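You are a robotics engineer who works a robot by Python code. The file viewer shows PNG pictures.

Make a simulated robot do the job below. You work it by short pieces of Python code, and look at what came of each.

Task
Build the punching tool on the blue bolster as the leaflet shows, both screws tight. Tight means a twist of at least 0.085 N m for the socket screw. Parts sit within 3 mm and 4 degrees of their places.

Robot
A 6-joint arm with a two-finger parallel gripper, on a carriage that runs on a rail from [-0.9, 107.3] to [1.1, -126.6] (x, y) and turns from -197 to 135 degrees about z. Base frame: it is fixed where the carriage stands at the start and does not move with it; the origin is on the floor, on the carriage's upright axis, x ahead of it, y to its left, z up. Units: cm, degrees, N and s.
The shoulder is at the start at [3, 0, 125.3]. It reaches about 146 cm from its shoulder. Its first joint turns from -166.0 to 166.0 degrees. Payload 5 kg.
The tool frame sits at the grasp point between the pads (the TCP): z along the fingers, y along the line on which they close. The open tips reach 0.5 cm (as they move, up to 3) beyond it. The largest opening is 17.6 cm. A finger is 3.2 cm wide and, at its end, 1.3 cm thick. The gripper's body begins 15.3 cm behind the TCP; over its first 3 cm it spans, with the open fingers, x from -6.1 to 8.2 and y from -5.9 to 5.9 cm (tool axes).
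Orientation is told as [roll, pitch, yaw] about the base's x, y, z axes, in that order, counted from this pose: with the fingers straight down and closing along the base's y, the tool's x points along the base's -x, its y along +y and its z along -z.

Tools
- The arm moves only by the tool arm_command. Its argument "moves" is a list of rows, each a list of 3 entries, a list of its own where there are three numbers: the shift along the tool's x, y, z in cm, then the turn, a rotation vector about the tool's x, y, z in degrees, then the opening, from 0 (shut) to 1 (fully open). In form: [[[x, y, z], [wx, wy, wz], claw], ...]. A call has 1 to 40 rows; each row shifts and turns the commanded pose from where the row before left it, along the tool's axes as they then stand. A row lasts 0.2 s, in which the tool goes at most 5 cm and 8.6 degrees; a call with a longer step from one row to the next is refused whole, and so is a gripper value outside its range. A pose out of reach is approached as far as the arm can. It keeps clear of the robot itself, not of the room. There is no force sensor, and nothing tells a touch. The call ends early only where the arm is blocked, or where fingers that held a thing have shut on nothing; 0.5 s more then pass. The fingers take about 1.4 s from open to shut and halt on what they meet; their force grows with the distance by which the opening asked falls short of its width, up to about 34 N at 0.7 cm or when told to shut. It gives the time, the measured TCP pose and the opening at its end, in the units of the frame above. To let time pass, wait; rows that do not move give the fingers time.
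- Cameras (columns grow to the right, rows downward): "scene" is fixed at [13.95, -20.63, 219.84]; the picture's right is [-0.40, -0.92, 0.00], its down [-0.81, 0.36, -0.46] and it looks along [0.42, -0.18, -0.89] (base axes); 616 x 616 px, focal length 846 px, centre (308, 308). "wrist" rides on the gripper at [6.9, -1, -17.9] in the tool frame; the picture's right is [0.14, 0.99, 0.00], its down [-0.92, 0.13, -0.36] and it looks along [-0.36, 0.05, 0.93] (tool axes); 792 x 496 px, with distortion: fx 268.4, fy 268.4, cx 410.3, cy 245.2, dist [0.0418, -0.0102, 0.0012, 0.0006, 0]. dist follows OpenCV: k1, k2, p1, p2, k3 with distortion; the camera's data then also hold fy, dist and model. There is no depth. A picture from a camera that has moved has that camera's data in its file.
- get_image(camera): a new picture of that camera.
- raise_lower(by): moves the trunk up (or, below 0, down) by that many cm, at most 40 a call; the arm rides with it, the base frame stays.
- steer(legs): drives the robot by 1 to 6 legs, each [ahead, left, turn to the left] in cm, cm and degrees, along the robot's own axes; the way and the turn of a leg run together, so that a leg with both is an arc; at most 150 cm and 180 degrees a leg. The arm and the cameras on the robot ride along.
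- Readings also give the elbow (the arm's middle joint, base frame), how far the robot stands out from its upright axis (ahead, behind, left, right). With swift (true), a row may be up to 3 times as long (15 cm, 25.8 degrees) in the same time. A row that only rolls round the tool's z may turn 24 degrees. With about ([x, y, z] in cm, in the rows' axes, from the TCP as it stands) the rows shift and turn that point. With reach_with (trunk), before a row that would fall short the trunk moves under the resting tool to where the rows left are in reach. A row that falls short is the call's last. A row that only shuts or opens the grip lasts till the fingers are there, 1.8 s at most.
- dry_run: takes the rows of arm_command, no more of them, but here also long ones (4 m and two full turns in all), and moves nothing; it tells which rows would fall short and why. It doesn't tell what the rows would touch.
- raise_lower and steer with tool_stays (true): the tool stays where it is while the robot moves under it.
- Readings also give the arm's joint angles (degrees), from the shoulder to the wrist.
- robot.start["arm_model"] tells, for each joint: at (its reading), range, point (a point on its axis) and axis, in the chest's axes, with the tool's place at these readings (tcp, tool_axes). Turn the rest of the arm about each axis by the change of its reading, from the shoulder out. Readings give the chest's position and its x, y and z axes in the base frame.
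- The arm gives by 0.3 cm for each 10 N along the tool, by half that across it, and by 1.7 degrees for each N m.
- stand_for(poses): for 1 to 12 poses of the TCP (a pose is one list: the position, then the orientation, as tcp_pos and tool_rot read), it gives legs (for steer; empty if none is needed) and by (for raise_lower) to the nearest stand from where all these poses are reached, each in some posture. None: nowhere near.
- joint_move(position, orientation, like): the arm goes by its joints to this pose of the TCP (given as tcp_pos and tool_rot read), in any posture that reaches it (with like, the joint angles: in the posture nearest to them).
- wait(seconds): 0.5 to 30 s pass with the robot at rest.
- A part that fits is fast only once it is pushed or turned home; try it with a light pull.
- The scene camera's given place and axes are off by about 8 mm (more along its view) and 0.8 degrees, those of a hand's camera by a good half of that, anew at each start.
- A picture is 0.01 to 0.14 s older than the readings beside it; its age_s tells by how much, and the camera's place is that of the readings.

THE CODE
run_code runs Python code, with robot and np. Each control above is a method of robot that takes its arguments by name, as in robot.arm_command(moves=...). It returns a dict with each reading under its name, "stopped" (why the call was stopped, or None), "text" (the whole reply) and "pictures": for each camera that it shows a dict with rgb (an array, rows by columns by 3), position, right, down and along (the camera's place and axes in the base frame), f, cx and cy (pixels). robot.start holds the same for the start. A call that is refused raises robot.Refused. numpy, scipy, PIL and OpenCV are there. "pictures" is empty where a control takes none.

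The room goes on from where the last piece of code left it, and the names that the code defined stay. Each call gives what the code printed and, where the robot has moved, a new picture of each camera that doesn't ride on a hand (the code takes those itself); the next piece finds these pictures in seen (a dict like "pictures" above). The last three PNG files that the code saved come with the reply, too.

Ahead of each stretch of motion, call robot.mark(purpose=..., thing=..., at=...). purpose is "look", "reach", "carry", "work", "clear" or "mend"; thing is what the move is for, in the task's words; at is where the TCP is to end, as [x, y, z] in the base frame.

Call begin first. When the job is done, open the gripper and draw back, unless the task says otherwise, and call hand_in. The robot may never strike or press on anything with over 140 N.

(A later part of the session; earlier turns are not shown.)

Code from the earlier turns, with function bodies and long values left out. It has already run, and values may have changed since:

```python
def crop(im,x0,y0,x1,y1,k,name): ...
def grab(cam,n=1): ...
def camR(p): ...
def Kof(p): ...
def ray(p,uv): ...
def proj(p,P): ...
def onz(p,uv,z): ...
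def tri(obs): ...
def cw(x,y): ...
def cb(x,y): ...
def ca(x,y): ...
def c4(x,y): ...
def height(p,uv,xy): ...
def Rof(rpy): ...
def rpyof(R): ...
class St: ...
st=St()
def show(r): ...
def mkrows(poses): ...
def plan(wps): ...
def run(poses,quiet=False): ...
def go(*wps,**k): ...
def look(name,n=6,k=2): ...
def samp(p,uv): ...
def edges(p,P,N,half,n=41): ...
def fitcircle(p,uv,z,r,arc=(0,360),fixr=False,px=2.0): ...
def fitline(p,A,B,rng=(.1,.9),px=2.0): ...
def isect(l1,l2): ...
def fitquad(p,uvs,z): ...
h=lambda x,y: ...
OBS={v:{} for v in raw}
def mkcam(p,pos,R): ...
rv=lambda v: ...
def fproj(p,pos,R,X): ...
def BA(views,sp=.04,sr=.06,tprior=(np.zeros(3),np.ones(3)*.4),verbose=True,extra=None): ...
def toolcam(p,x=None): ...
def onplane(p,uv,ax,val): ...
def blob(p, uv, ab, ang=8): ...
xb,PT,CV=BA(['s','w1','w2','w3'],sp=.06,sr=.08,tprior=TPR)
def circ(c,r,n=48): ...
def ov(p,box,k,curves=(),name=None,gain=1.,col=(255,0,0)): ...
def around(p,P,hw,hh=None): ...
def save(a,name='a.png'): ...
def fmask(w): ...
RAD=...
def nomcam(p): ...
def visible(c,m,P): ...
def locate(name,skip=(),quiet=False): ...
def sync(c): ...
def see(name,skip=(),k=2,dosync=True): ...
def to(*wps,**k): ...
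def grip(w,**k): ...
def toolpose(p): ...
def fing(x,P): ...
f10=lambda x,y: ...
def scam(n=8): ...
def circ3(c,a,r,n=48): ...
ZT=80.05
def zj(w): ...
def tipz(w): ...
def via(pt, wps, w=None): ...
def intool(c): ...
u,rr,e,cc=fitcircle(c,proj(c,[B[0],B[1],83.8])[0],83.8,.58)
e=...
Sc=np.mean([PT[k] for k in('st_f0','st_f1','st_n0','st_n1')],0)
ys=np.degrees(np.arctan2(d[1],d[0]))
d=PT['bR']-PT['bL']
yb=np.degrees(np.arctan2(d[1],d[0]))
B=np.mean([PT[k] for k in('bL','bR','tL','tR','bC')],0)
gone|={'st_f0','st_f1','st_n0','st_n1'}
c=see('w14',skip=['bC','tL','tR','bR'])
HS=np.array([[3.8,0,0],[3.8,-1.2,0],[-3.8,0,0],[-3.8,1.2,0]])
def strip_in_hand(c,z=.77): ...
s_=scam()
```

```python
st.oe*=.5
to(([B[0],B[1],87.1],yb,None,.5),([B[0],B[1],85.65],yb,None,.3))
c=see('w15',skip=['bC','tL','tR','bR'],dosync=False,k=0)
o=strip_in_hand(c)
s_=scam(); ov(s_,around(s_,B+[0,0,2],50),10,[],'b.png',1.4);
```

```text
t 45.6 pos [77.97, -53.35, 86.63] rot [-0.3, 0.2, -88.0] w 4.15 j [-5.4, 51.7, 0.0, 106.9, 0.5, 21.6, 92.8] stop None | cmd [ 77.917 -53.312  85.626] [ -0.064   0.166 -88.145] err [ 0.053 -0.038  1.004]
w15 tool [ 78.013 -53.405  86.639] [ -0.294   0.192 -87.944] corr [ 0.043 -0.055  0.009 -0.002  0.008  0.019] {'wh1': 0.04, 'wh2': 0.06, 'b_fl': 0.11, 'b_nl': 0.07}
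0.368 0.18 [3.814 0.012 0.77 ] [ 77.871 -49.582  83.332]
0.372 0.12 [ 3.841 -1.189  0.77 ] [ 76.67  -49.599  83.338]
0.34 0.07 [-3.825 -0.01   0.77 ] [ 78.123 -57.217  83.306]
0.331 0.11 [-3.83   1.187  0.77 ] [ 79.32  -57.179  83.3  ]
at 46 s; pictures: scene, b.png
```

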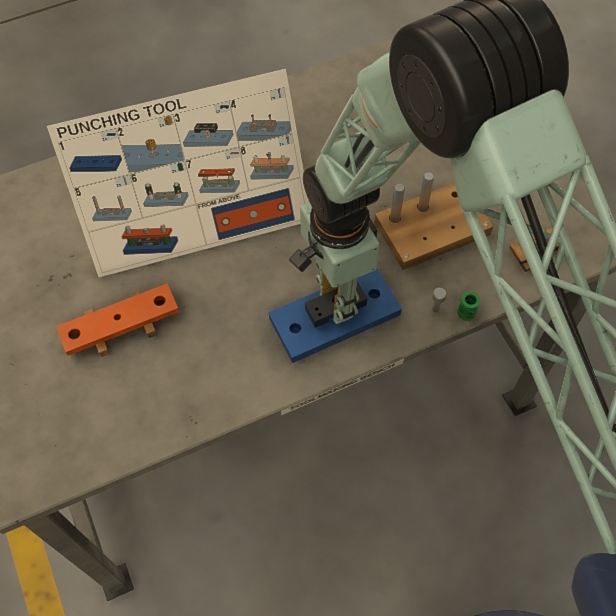

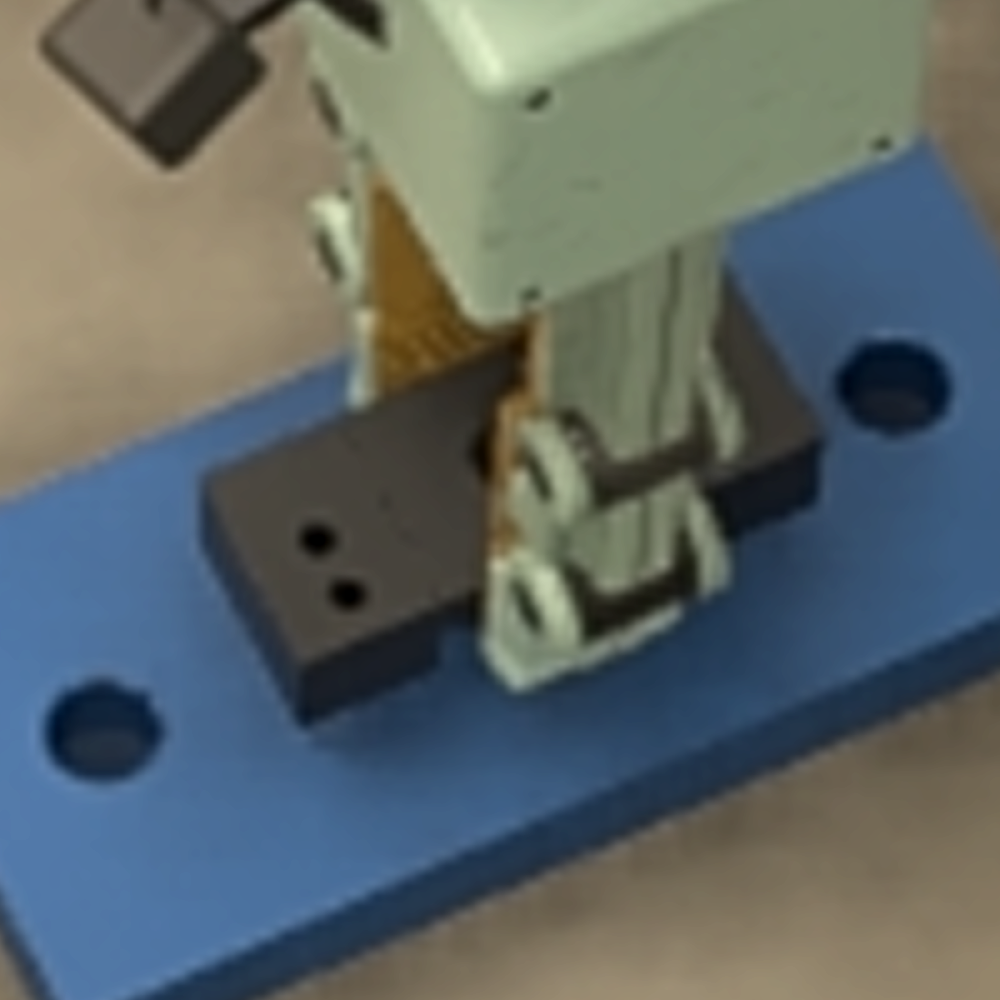

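```python
robot.mark(purpose='mend',thing='black stripper',at=[B[0],B[1],85.8])
go(([st.p[0],st.p[1],86.6],None,None,1),([B[0]-.04,B[1]+.04,86.6],yb,None,.3),([B[0]-.04,B[1]+.04,86.3],yb,None,.15))
c=see('w16',skip=['bC','tL','tR','bR'],dosync=False,k=0)
o=strip_in_hand(c)
```

```text
t 46.8 pos [77.88, -53.22, 86.29] rot [0.1, -0.1, -88.1] w 4.15 j [-5.6, 51.8, 0.0, 107.5, -0.1, 20.6, 93.5] stop None | cmd [ 77.843 -53.176  86.3  ] [  0.      0.    -88.084] err [ 0.037 -0.044 -0.01 ]
w16 tool [ 77.897 -53.214  86.176] [  0.047  -0.001 -87.962] corr [ 0.017  0.006 -0.114  0.042  0.026  0.068] {'wh1': 0.12, 'wh2': 0.01, 'b_fl': 0.07, 'b_nl': 0.03}
0.366 0.18 [3.819 0.013 0.77 ] [ 77.776 -49.397  82.856]
0.369 0.13 [ 3.85  -1.203  0.77 ] [ 76.56  -49.41   82.855]
0.341 0.07 [-3.826 -0.01   0.77 ] [ 78.025 -57.038  82.856]
0.326 0.07 [-3.837  1.185  0.77 ] [ 79.22  -57.007  82.857]
at 47 s; pictures: scene
```

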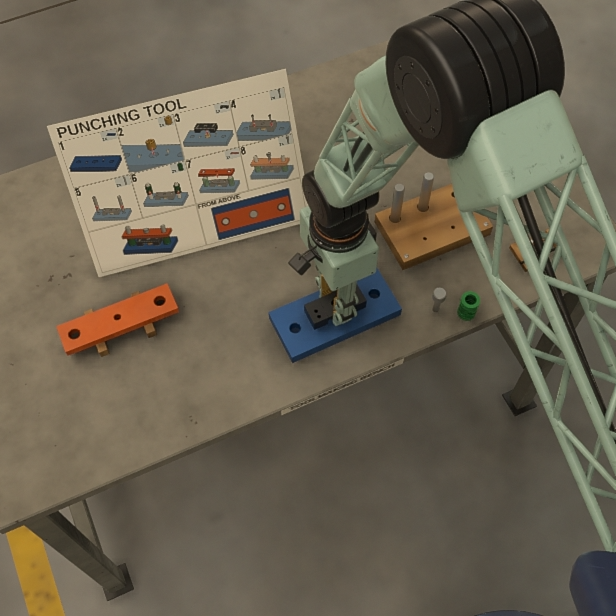

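```python
robot.mark(purpose='work',thing='black stripper',at=[B[0],B[1],85.8])
go(([B[0]-.02,B[1]+.02,85.3],yb,None,.35))
c=see('w17',skip=['bC','tL','tR','bR'],dosync=False,k=0)
o=strip_in_hand(c)
s1,e=tri([(CV['w1'],h(777,679)),(CV['w2'],h(585,670)),(CV['w3'],h(261,555)),(CV['w4'],h(59,607)),(CV['w7'],h(1187,746)),(CV['w14'],h(1126,697)),(CV['s'],cb(603,125))]);print(s1,e)
s2,e=tri([(CV['w1'],h(763,648)),(CV['w2'],h(557,625)),(CV['w3'],h(213,495)),(CV['s'],cb(700,187))]);print(s2,e)
def scr(T): return [circ(T,.5,24),circ(T-[0,0,.8],.5,24),circ([T[0],T[1],ZT],.28,16)]
save(np.vstack([np.hstack([ov(CV[v],around(CV[v],s1-[0,0,1.8],36,28),7,scr(s1)+scr(s2)) for v in['w3','w4','w7']]),np.hstack([ov(CV[v],around(CV[v],P-[0,0,1.8],36,28),7,scr(s1)+scr(s2)) for v,P in[('w17',s1),('w2',s2),('w3',s2)]])]))
save(np.hstack([ov(CV[v],around(CV[v],s1-[0,0,1.8],38,28),11) for v in['w4','w17']]),'b.png')
```

```text
t 47.7 pos [77.93, -53.2, 85.73] rot [-0.1, 0.1, -88.1] w 4.15 j [-5.5, 52.3, 0.0, 107.1, 0.2, 20.7, 93.2] stop None | cmd [ 77.863 -53.196  85.3  ] [  0.      0.    -88.084] err [ 0.067 -0.004  0.43 ]
w17 tool [ 77.919 -53.224  85.716] [ -0.115   0.124 -87.946] corr [-0.011 -0.024 -0.014 -0.013  0.031  0.078] {'wh1': 0.15, 'wh2': 0.03, 'b_fl': 0.18, 'b_nl': 0.14}
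0.367 0.17 [3.821 0.01  0.77 ] [ 77.785 -49.398  82.404]
0.379 0.13 [ 3.842 -1.221  0.77 ] [ 76.554 -49.421  82.407]
0.336 0.08 [-3.828 -0.006  0.77 ] [ 78.043 -57.043  82.388]
0.327 0.07 [-3.833  1.196  0.77 ] [ 79.245 -57.005  82.385]
[ 94.858 -62.234  83.722] [array([-0.2, -0.3]), array([-0.3,  0.4]), array([-0.1,  0.2]), array([-0.7,  0.5]), array([-0.5, -0.5]), array([-0.4, -0.4]), array([-0.1,  0. ])]
[ 91.927 -63.753  83.708] [array([-0.2, -0.1]), array([0.1, 0.3]), array([-0.4,  0.2]), array([-0.1,  0.3])]
at 48 s; pictures: scene, a.png, b.png
```

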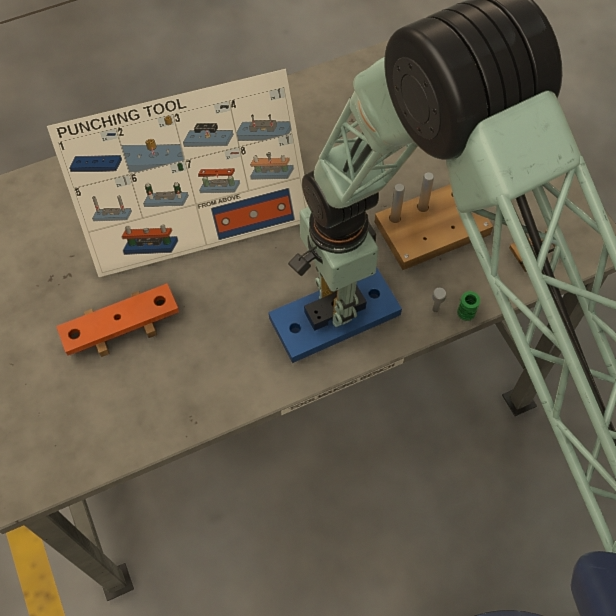

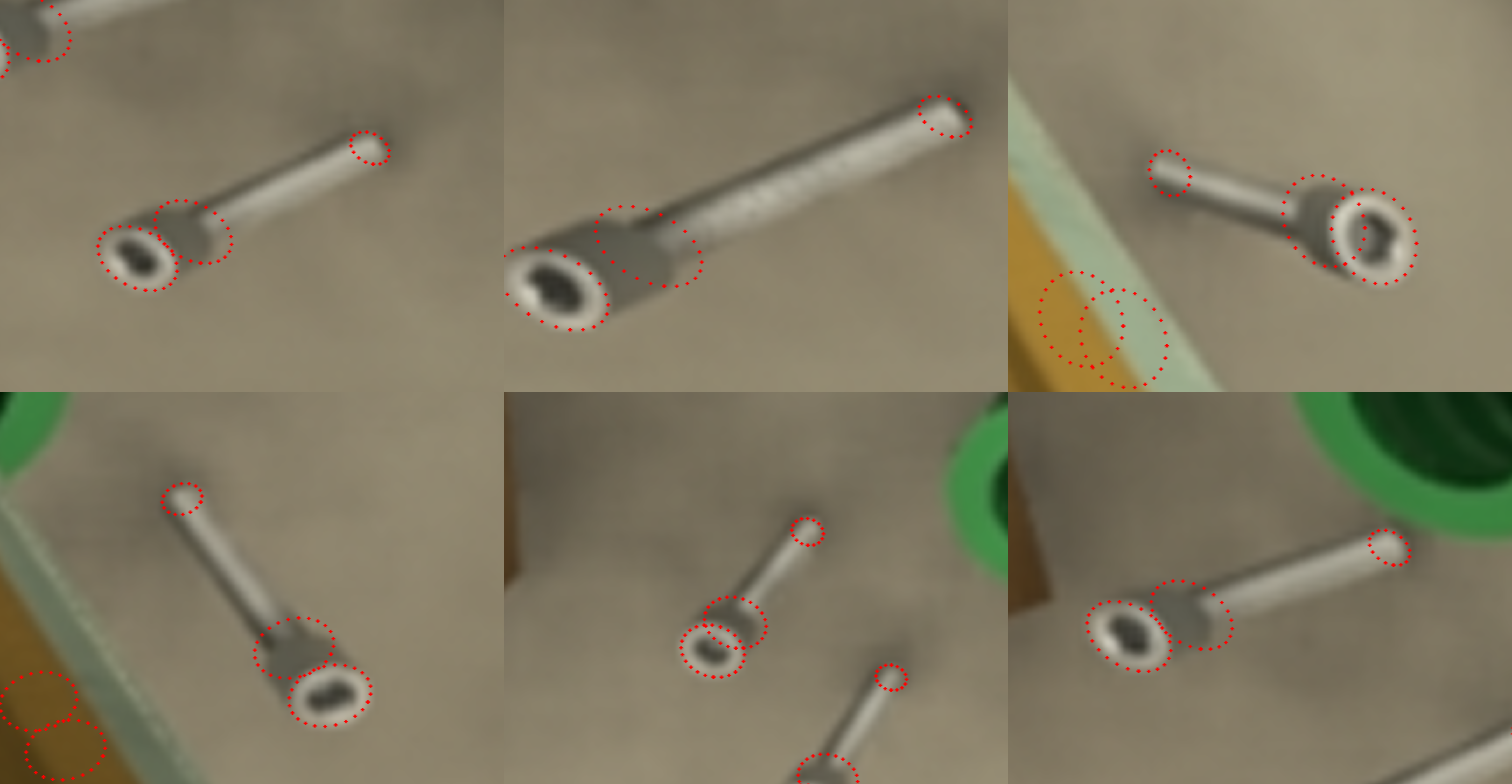

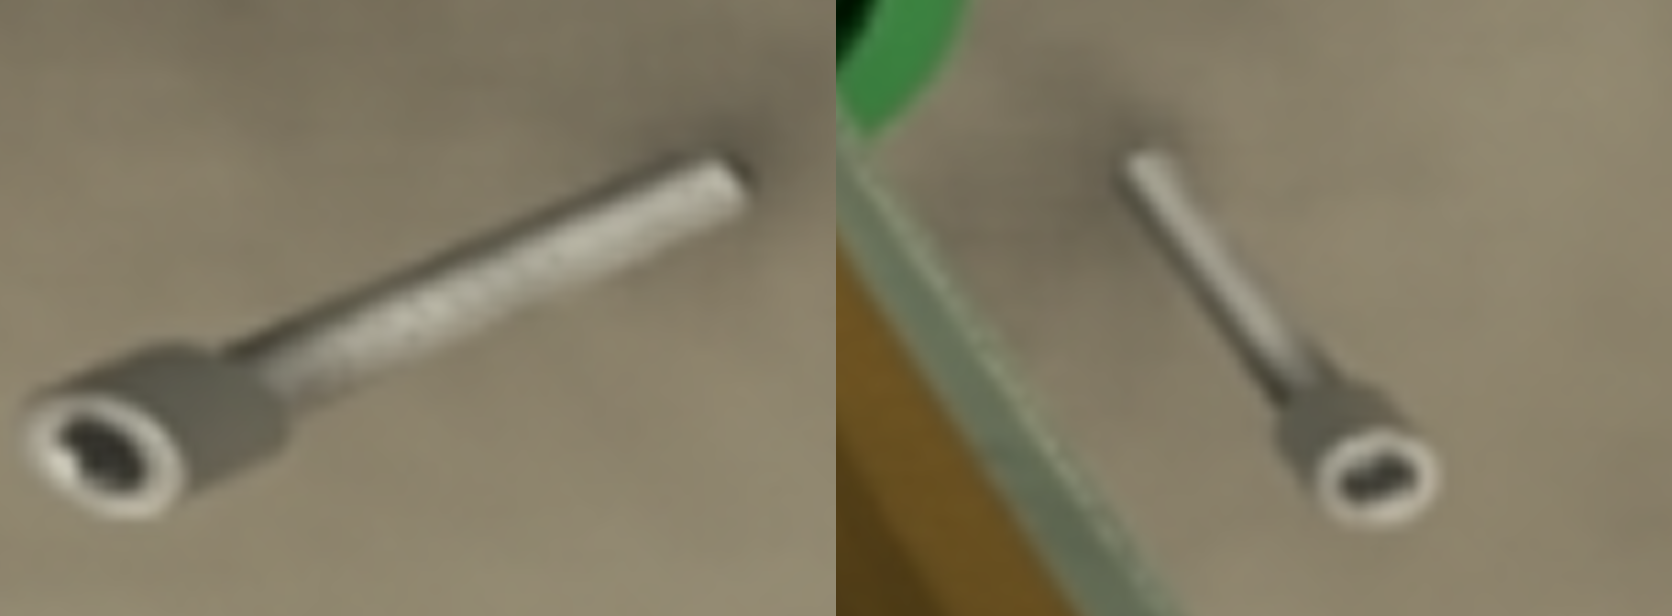

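```python
ZS=84.95
robot.mark(purpose='clear',thing='black stripper',at=[B[0],B[1],90])
go(([st.p[0],st.p[1],85.75],None,None,1),quiet=True); grip(5.4,quiet=True)
st.op[:]=0;st.oe[:]=0
robot.mark(purpose='reach',thing='first socket screw',at=[s2[0],s2[1],85.15])
to(([B[0],B[1],89.3],yb,5.4,2),([79.5,-54.5,91],-75,2.2,3),([90.5,-62.7,90.5],15,2.2,3),([s2[0],s2[1],88.5],20,2.2,1.5),([s2[0],s2[1],87],20,2.2,.8))
gone|={'bC','tL','tR'}
c=see('w18',dosync=False); print(c['tR'].T@(s2-c['tp']))
ov(c,(355,195,455,295),9,scr(s2),'a.png',1.3);
```

```text
t 53.1 pos [92.0, -63.84, 86.88] rot [-0.1, 0.2, 19.9] w 2.21 j [2.1, 58.2, 0.0, 85.9, -0.4, 36.1, -21.8] stop None | cmd [ 91.927 -63.753  87.   ] [ 0.  0. 20.] err [ 0.073 -0.087 -0.12 ]
w18 tool [ 92.061 -63.889  86.964] [-0.077  0.336 19.886] corr [ 0.061 -0.049  0.084 -0.014  0.088 -0.032] {'bR': 0.23, 'spr1': 0.41, 'orR': 0.04, 'wh1': 0.1, 'wh3': 0.1, 'b_fl': 1.44, 'b_fr': 0.34}
[0.061 0.178 3.256]
at 53 s; pictures: scene, w.png, a.png
```

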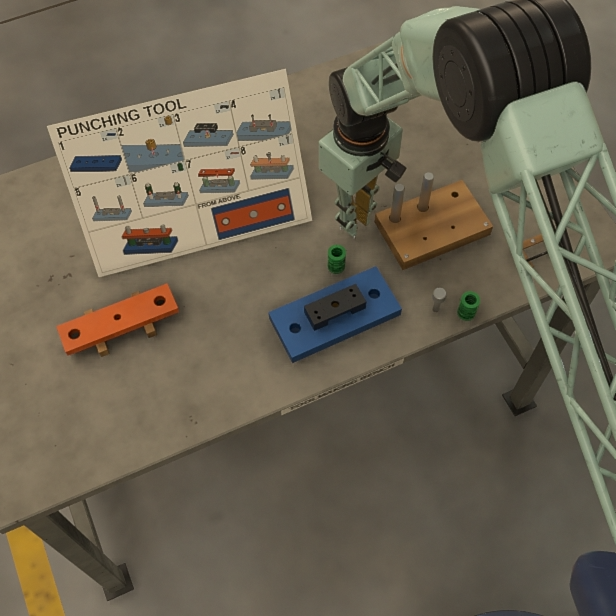

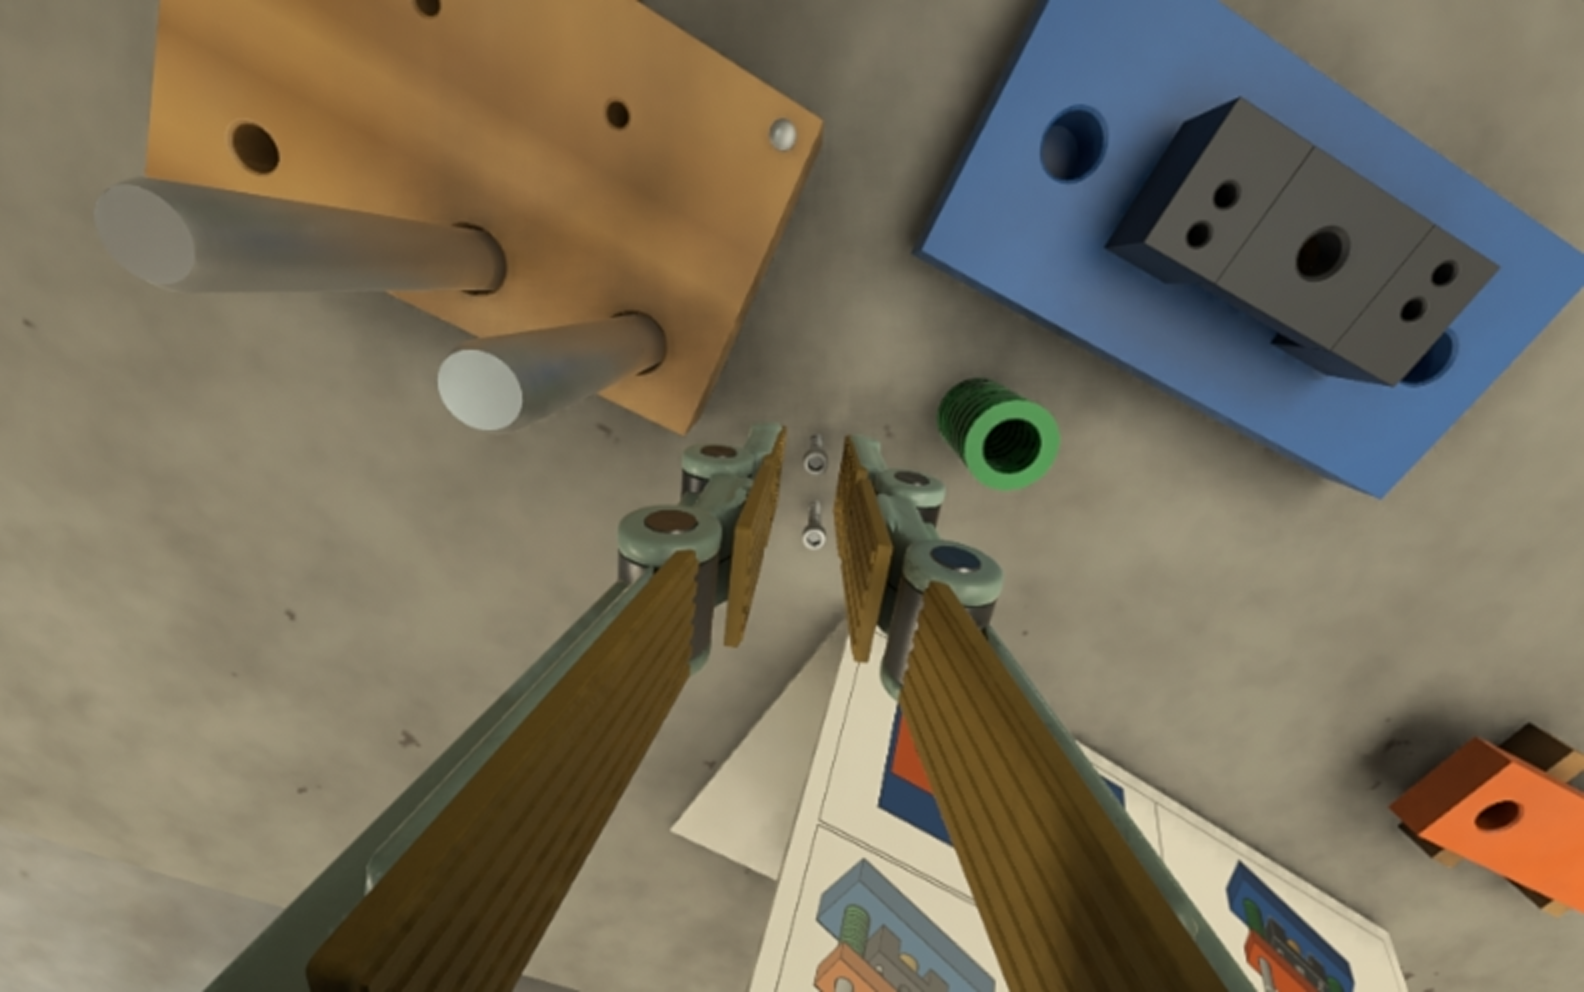

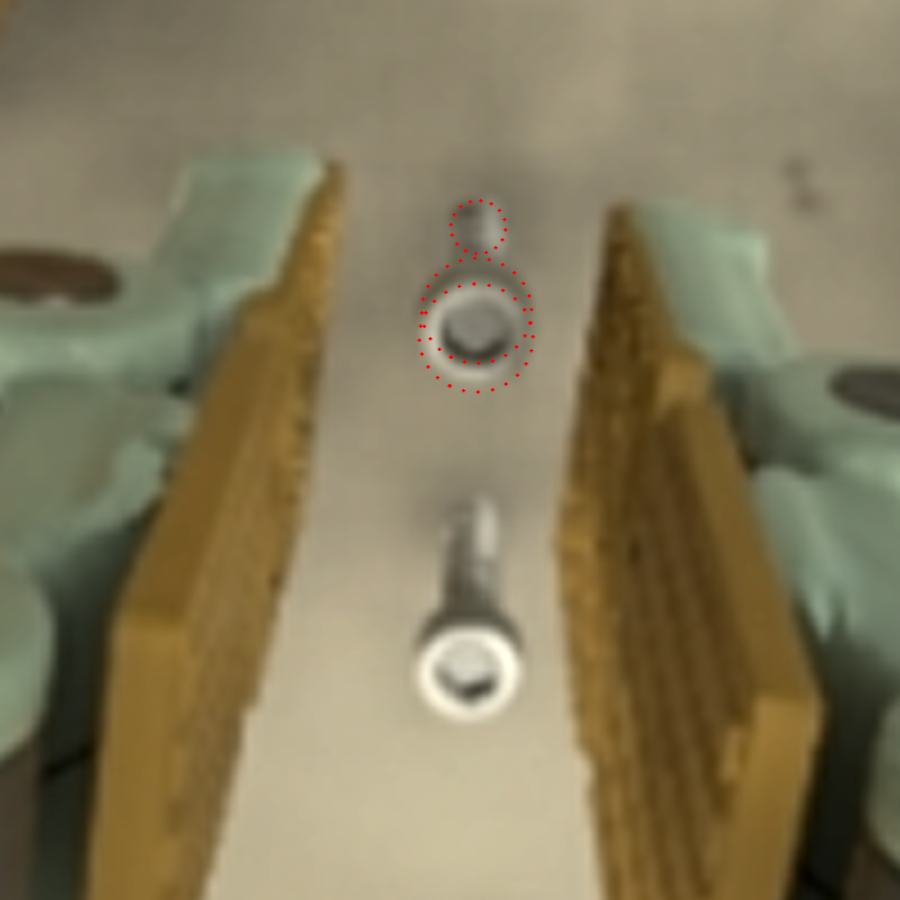

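```python
go(([s2[0]-.09,s2[1]+.10,85.15],20,1.8,.7))
c=see('w19',dosync=False,k=0,skip=['b_fl']); print(c['tR'].T@(s2-c['tp']))
tc=intool(c); u,rr,e,cc=fitcircle(tc,proj(c,s2)[0],c['tp'][2]-83.7,.48); print(rr,e,cc)
ov(c,(355,195,455,295),9,[],'a.png',1.3);
```

```text
t 54.1 pos [92.08, -63.74, 85.22] rot [-0.1, 0.2, 19.9] w 1.8 j [2.0, 59.3, 0.0, 85.9, -0.4, 35.0, -21.6] stop None | cmd [ 91.837 -63.653  85.15 ] [ 0.  0. 20.] err [ 0.243 -0.087  0.07 ]
w19 tool [ 91.962 -63.751  85.24 ] [-0.1    0.326 19.867] corr [-0.118 -0.011  0.02  -0.02   0.073 -0.055] {'bR': 0.36, 'spr1': 0.33, 'orR': 0.14, 'wh1': 0.09, 'wh3': 0.21, 'b_fr': 0.27}
[0.025 0.013 1.532]
0.4113666252311258 0.39535707290531596 [0.141 0.066 1.54 ]
at 54 s; pictures: scene, a.png
```

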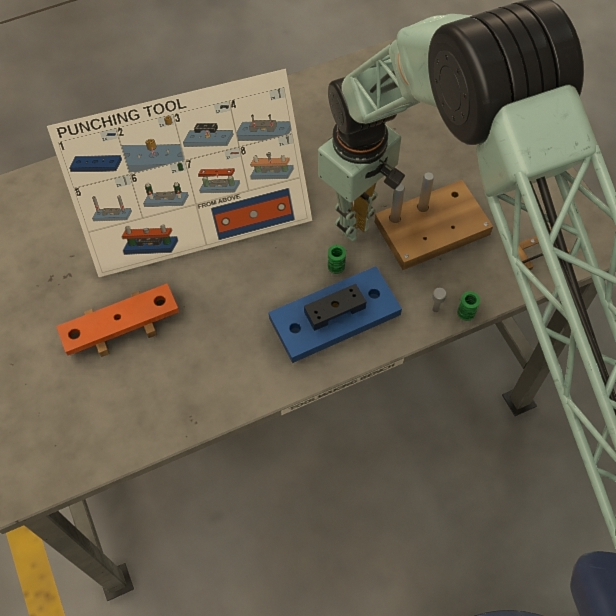

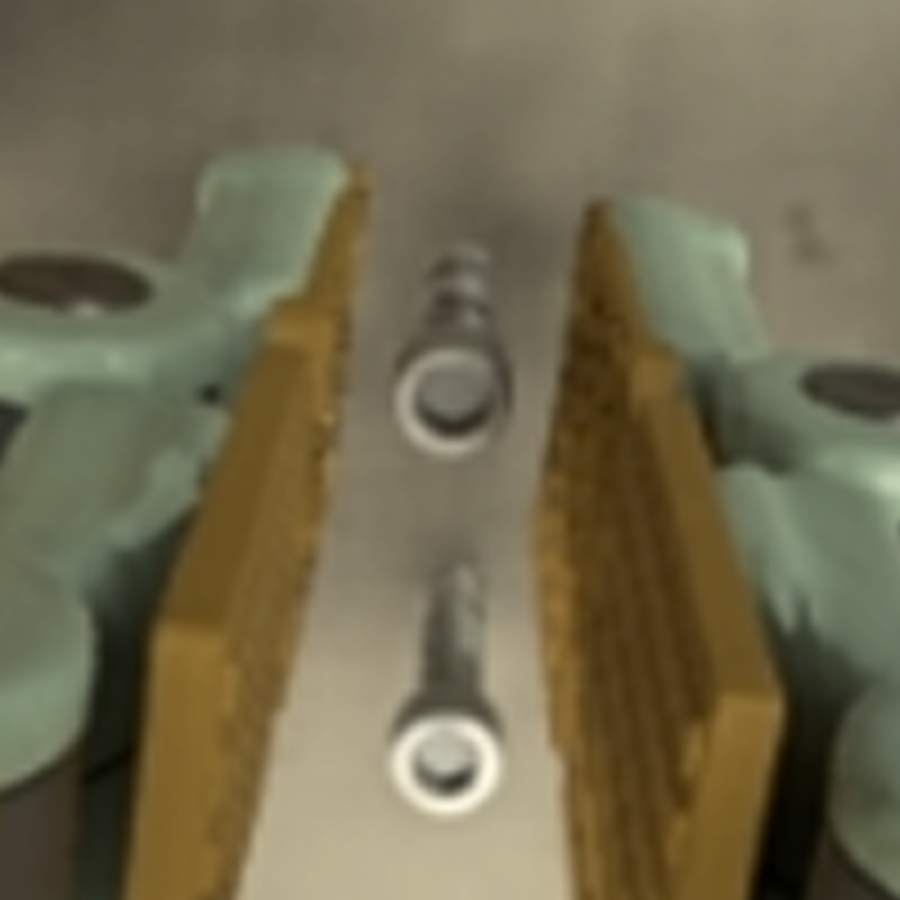

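```python
grip(0.6)
c=see('w20',dosync=False,k=0,skip=['b_fl'])
tc=intool(c)
def scrT(x,y,z): return [circ([x,y,z],.5,24),circ([x,y,z+3.6],.28,16)]
save(np.hstack([ov(tc,(380,210,430,260),16,[],None,1.3),ov(tc,(380,210,430,260),16,scrT(0.03,0,1.53),None,1.3)]))
```

```text
t 54.6 pos [92.07, -63.75, 85.19] rot [-0.1, 0.2, 19.9] w 0.93 j [2.0, 59.3, 0.0, 85.9, -0.4, 35.0, -21.6] stop None | cmd [ 91.837 -63.653  85.15 ] [ 0.  0. 20.] err [ 0.233 -0.097  0.04 ]
w20 tool [ 91.963 -63.764  85.198] [-0.082  0.305 19.827] corr [-0.107 -0.014  0.008  0.005  0.057 -0.095] {'bR': 0.62, 'spr1': 0.16, 'wh1': 0.09, 'wh3': 0.06, 'b_fr': 0.18}
at 55 s; pictures: scene, a.png
```

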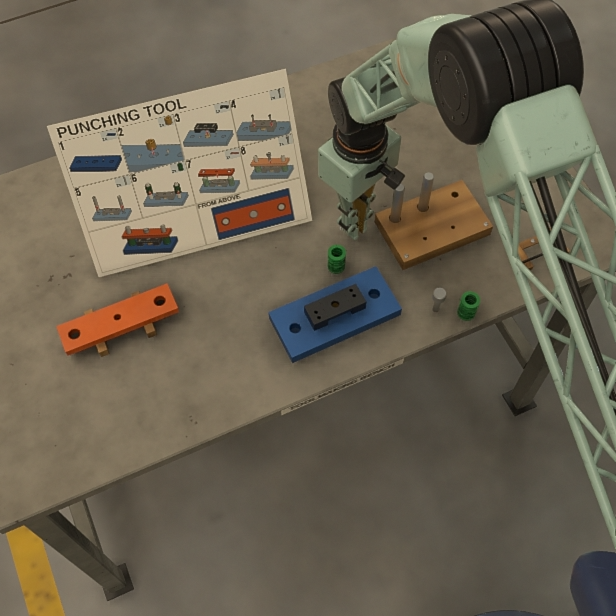

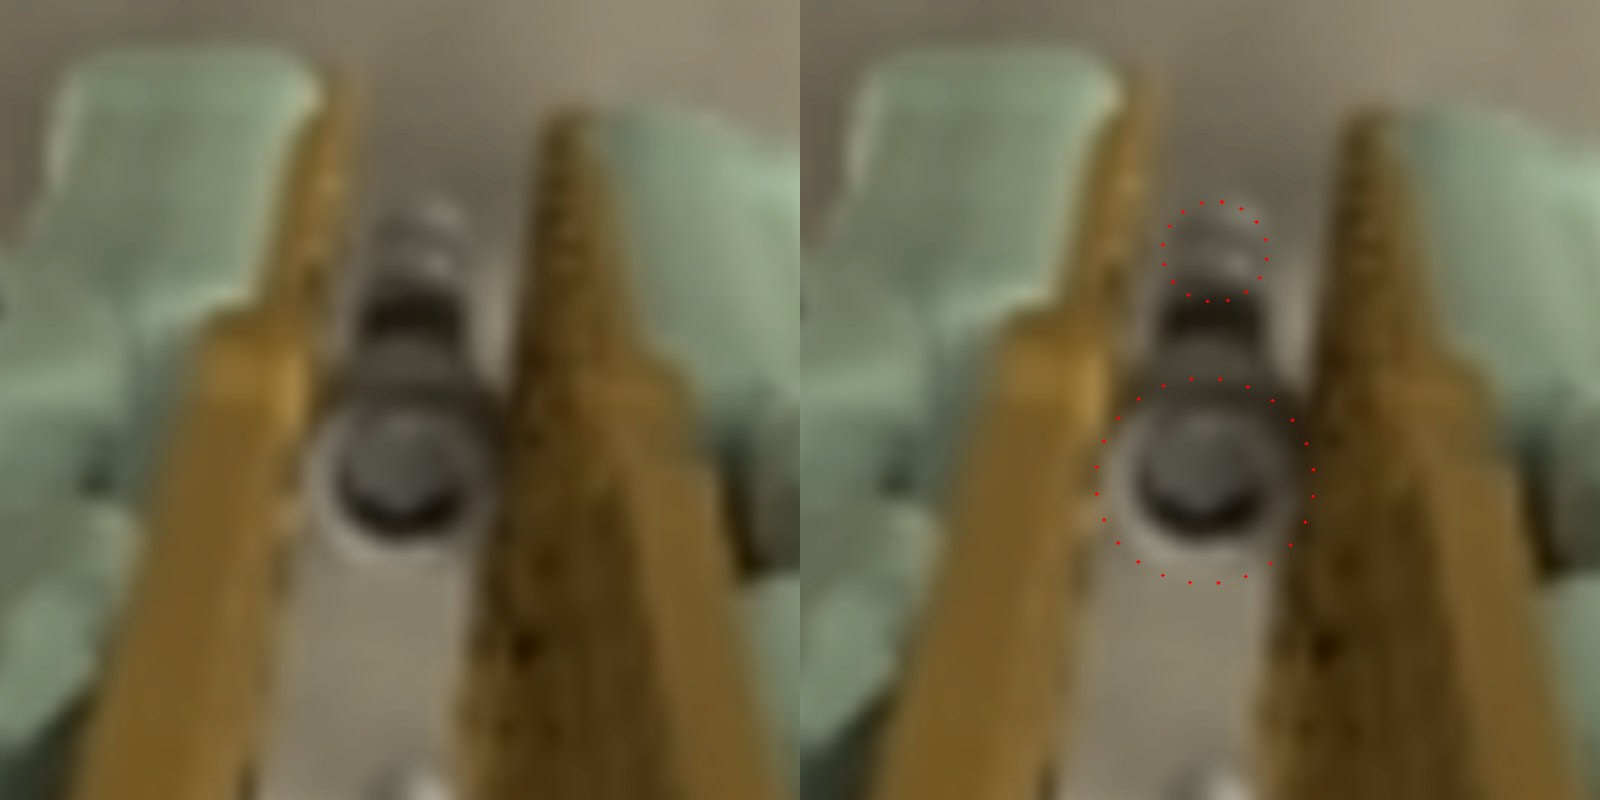

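```python
ub=np.array([np.cos(np.radians(yb)),np.sin(np.radians(yb)),0]); vb=np.array([-ub[1],ub[0],0]); Bs=np.array([B[0]+.015,B[1],ZS])
for k,(a,b_) in {'hR':(3.8,0),'dR':(3.8,1.2),'hL':(-3.8,0),'dL':(-3.8,-1.2)}.items(): PT[k]=Bs+a*ub+b_*vb-[0,0,.03]; RAD[k]=.35
for k in('hR','dR','hL','dL'):
    print(k,PT[k],fitcircle(CV['w20'],proj(CV['w20'],PT[k])[0],PT[k][2],.35)[1:])
HR=np.array([*PT['tR'][:2],ZS]);HL=np.array([*PT['tL'][:2],ZS])
robot.mark(purpose='carry',thing='first socket screw',at=[HR[0],HR[1],87.7])
go((st.p+[0,0,1],None,None,1),([91.6,-63.5,90.5],25,None,2),([89.5,-62.5,91.8],40,None,1.5),([HR[0],HR[1],91.5],165,None,2),([HR[0],HR[1],90.45],165,None,.35))
c=see('w21',dosync=False,skip=['hR']); print(c['tR'].T@(HR-c['tp']))
tc=intool(c); s_=scam()
save(np.hstack([ov(tc,(380,205,430,255),16,scrT(0.06,0,1.53),None,1.5),ov(s_,around(s_,HR+[0,0,1.5],20),20,[],None,1.5)]))
```

```text
hR [ 78.025 -57.014  84.92 ] (np.float64(0.3365240015813365), np.float64(0.10915928294649685), array([ 77.971, -56.916,  84.92 ]))
dR [ 79.225 -56.973  84.92 ] (np.float64(0.39662200309790485), np.float64(0.08381859502087696), array([ 79.14 , -56.829,  84.92 ]))
hL [ 77.771 -49.418  84.92 ] (np.float64(0.3290152459584623), np.float64(0.10267632227674435), array([ 77.715, -49.228,  84.92 ]))
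dL [ 76.572 -49.458  84.92 ] (np.float64(0.3304973896171669), np.float64(0.13880618025098893), array([ 76.503, -49.268,  84.92 ]))
t 60.1 pos [78.1, -57.16, 90.45] rot [0.2, -0.5, 164.9] w 0.93 j [-2.6, 48.6, 0.0, 107.4, -0.1, 24.3, -162.3] stop None | cmd [ 78.01  -57.019  90.45 ] [  0.   0. 165.] err [ 0.09  -0.141  0.   ]
w21 tool [ 78.069 -57.122  90.384] [  0.118  -0.366 164.907] corr [-0.031  0.038 -0.066  0.01  -0.003  0.004] {'bL': 0.18, 'bR': 0.3, 'spr1': 0.37, 'spr2': 0.08, 'wh1': 0.09, 'wh2': 0.06, 'hL': 1.13, 'b_fl': 0.31, 'b_fr': 0.04}
[-0.049 -0.096  5.434]
at 60 s; pictures: scene, w.png, a.png
```

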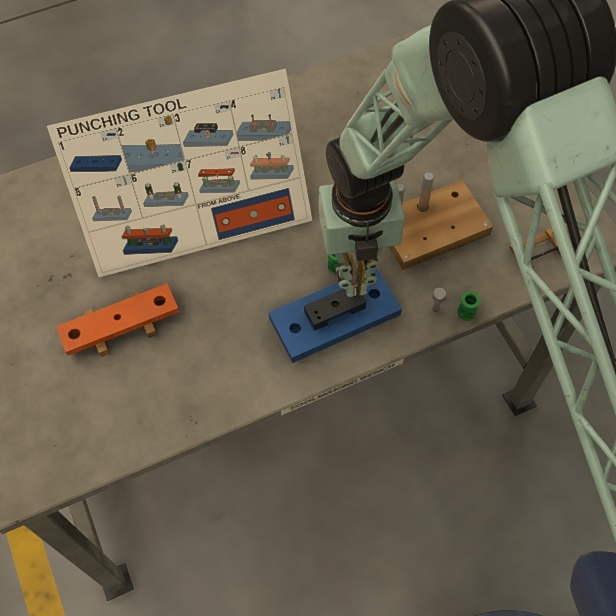

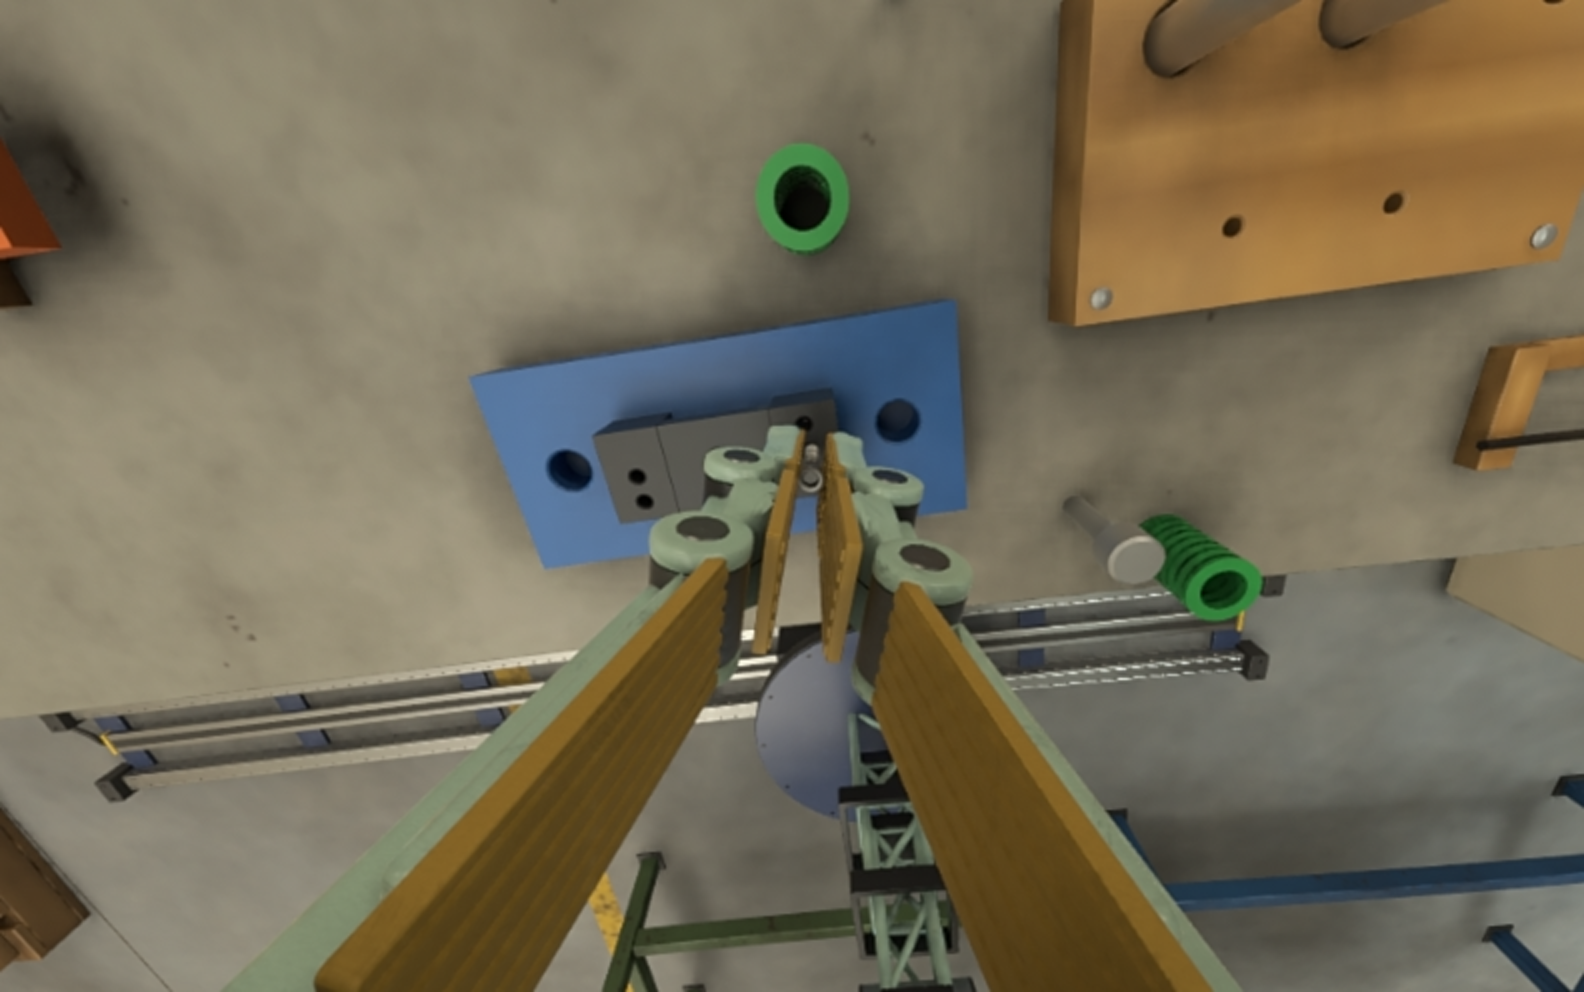

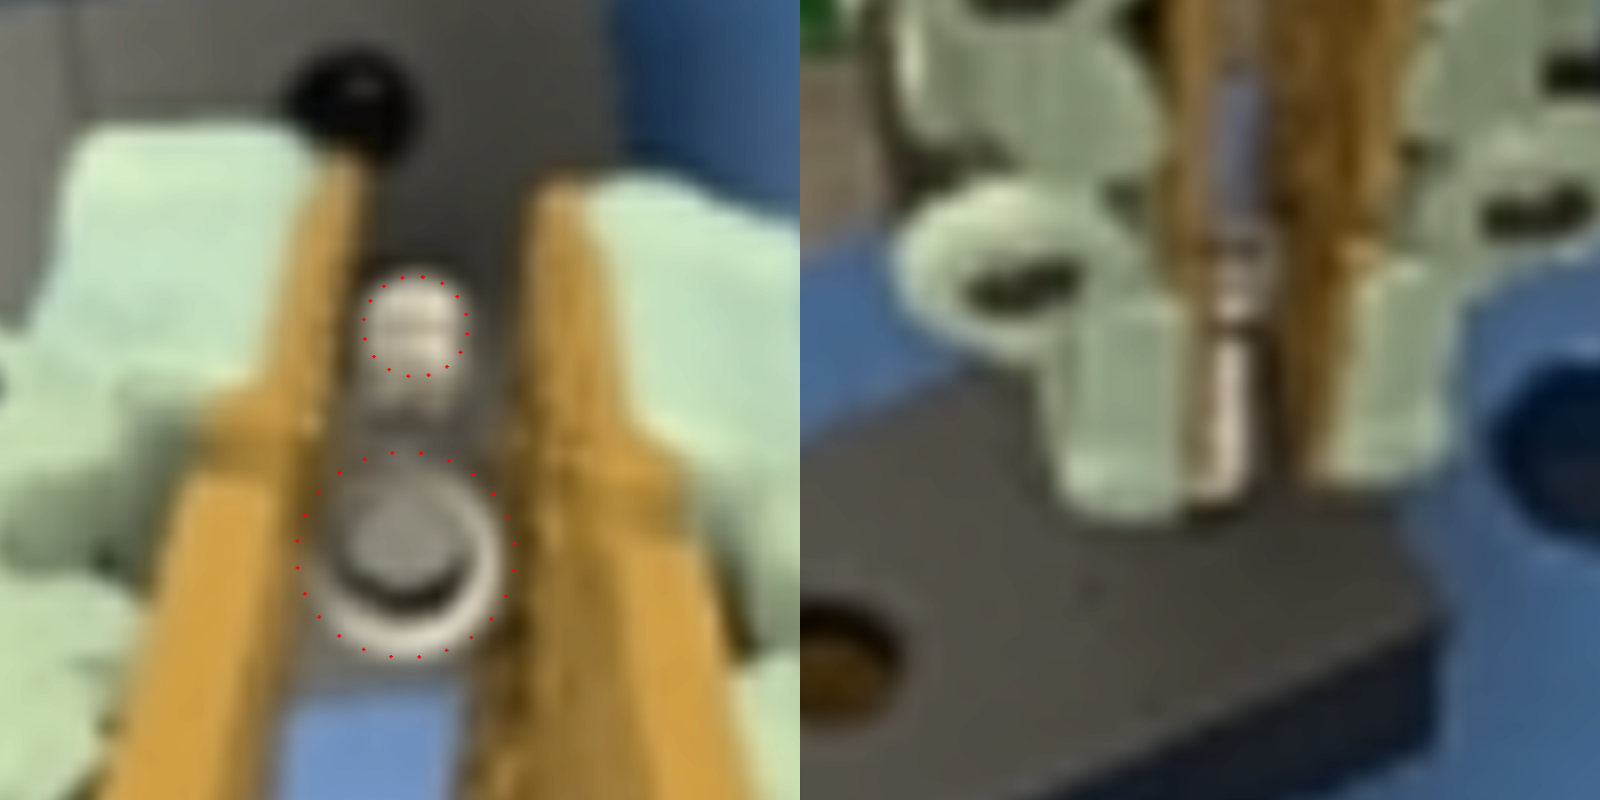

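```python
for k in('hR','dR','hL','dL'):
    ob=[]
    for cc_ in [CV['w18'],CV['w20']]+([CV['w21'],s_] if k[1]=='L' else []):
        u,rr,e,q=fitcircle(cc_,proj(cc_,PT[k])[0],PT[k][2],.35); ob.append((cc_,u)); print(' ',k,rr,e,q-PT[k])
    u,rr,e,q=fitcircle(CV['w17'],proj(CV['w17'],PT[k])[0],PT[k][2],.35); ob.append((CV['w17'],u))
    print(k,PT[k],tri(ob))
SQ=[Bs+a*ub+b_*vb for a,b_ in[(-5.2,2.1),(5.2,2.1),(5.2,-2.1),(-5.2,-2.1)]]
def poly(Q,n=12): return [np.linspace(Q[i-1],Q[i],n) for i in range(len(Q))]
save(np.hstack([ov(c,around(c,HL,36),11,poly(SQ,30)+[circ(PT['hL'],.35,12)],None,1.5),ov(CV['w20'],around(CV['w20'],HL,36),11,poly(SQ,30)+[circ(PT['hL'],.35,12)],None,1.5)]))
```

```text
hR 0.33811463622318494 0.11094239155596829 [-0.063  0.091  0.   ]
  hR 0.3365240015813365 0.10915928294649685 [-0.054  0.098  0.   ]
hR [ 78.025 -57.014  84.92 ] (array([ 78.031, -56.988,  85.051]), [array([-0.1,  0.2]), array([0., 0.]), array([-0.2,  0. ])])
  dR 0.3364506579509764 0.12516153056169696 [-0.059  0.081  0.   ]
  dR 0.39662200309790485 0.08381859502087696 [-0.084  0.145  0.   ]
dR [ 79.225 -56.973  84.92 ] (array([ 79.218, -56.939,  85.071]), [array([0.4, 0.2]), array([-0.6,  0.1]), array([-0.2,  0.1])])
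  hL 0.3670107063428395 0.140150250012605 [-0.095  0.204  0.   ]
  hL 0.3290152459584623 0.10267632227674435 [-0.056  0.19   0.   ]
  hL 0.36346099078976807 0.07493908288856932 [-0.054  0.093  0.   ]
  hL 0.3008347711370567 0.12520045668870924 [0.053 0.022 0.   ]
hL [ 77.771 -49.418  84.92 ] (array([ 77.768, -49.374,  85.071]), [array([-0.6,  0.2]), array([ 0.4, -0.3]), array([-0.1, -0. ]), array([ 0. , -0.1]), array([-0.2, -0.2])])
  dL 0.3794845500446862 0.11266146975458192 [-0.139  0.212  0.   ]
  dL 0.3304973896171669 0.13880618025098893 [-0.069  0.19   0.   ]
  dL 0.36742916374948237 0.06989360886226109 [-0.07   0.078  0.   ]
  dL 0.3064896971874819 0.12378074607242201 [0.069 0.01  0.   ]
dL [ 76.572 -49.458  84.92 ] (array([ 76.56 , -49.418,  85.081]), [array([-0.9,  0.5]), array([ 0.6, -0.4]), array([-0.3,  0.1]), array([0., 0.]), array([-0.1,  0.2])])
at 60 s; pictures: a.png
```

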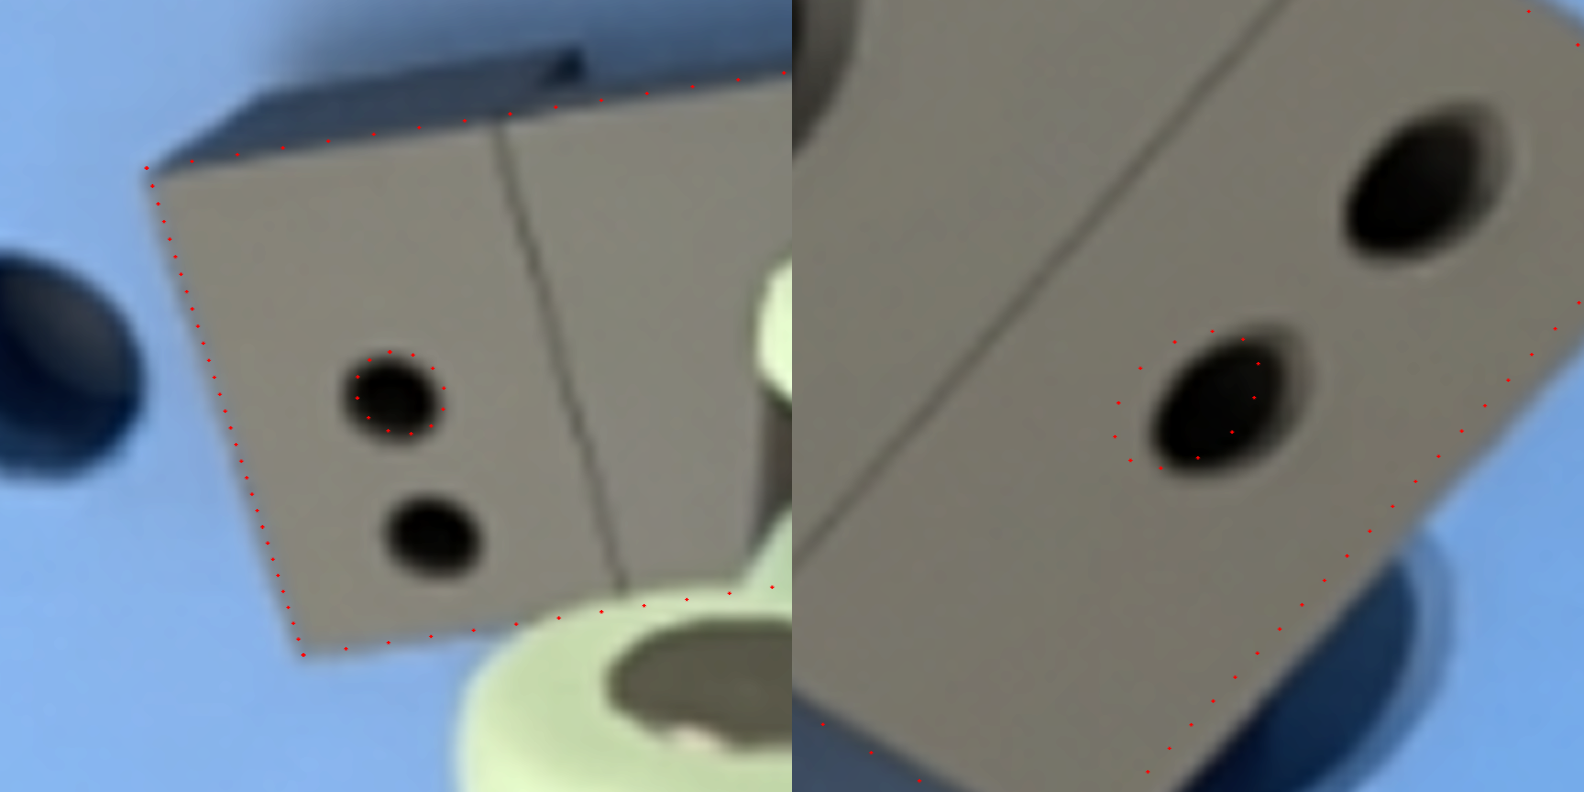

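```python
ZS=85.08
PT.update(hR=np.array([78.031,-56.988,85.05]),dR=np.array([79.222,-56.945,85.05]),hL=np.array([77.768,-49.378,85.05]),dL=np.array([76.565,-49.42,85.05]))
HR=np.array([78.02,-57.0,ZS]);HL=np.array([77.76,-49.4,ZS])
q=st.p+[-.06,.11,0]
go((q-[0,0,.1],None,None,.1),(q-[0,0,.8],None,None,.25))
c=see('w22',dosync=False,skip=['hR'],k=0); print(c['tR'].T@(HR-c['tp']))
tc=intool(c); s_=scam()
save(np.hstack([ov(tc,(380,205,430,255),16,scrT(0.06,0,1.53),None,1.5),ov(s_,around(s_,HR+[0,0,1.5],20),20,[],None,1.5)]))
```

```text
t 61.3 pos [78.0, -57.01, 89.6] rot [0.2, -0.5, 164.9] w 0.93 j [-2.7, 49.2, 0.0, 107.4, -0.1, 23.7, -162.2] stop None | cmd [ 77.95  -56.909  89.65 ] [  0.   0. 165.] err [ 0.05  -0.101 -0.05 ]
w22 tool [ 78.049 -57.005  89.614] [  0.168  -0.376 164.899] corr [ 0.049  0.005  0.014  0.029 -0.04  -0.002] {'bL': 0.05, 'bR': 0.24, 'spr1': 0.45, 'spr2': 0.09, 'wh1': 0.17, 'wh2': 0.05, 'hL': 0.12, 'b_fl': 0.2, 'b_fr': 0.09}
[ 0.    -0.011  4.535]
at 61 s; pictures: scene, a.png
```

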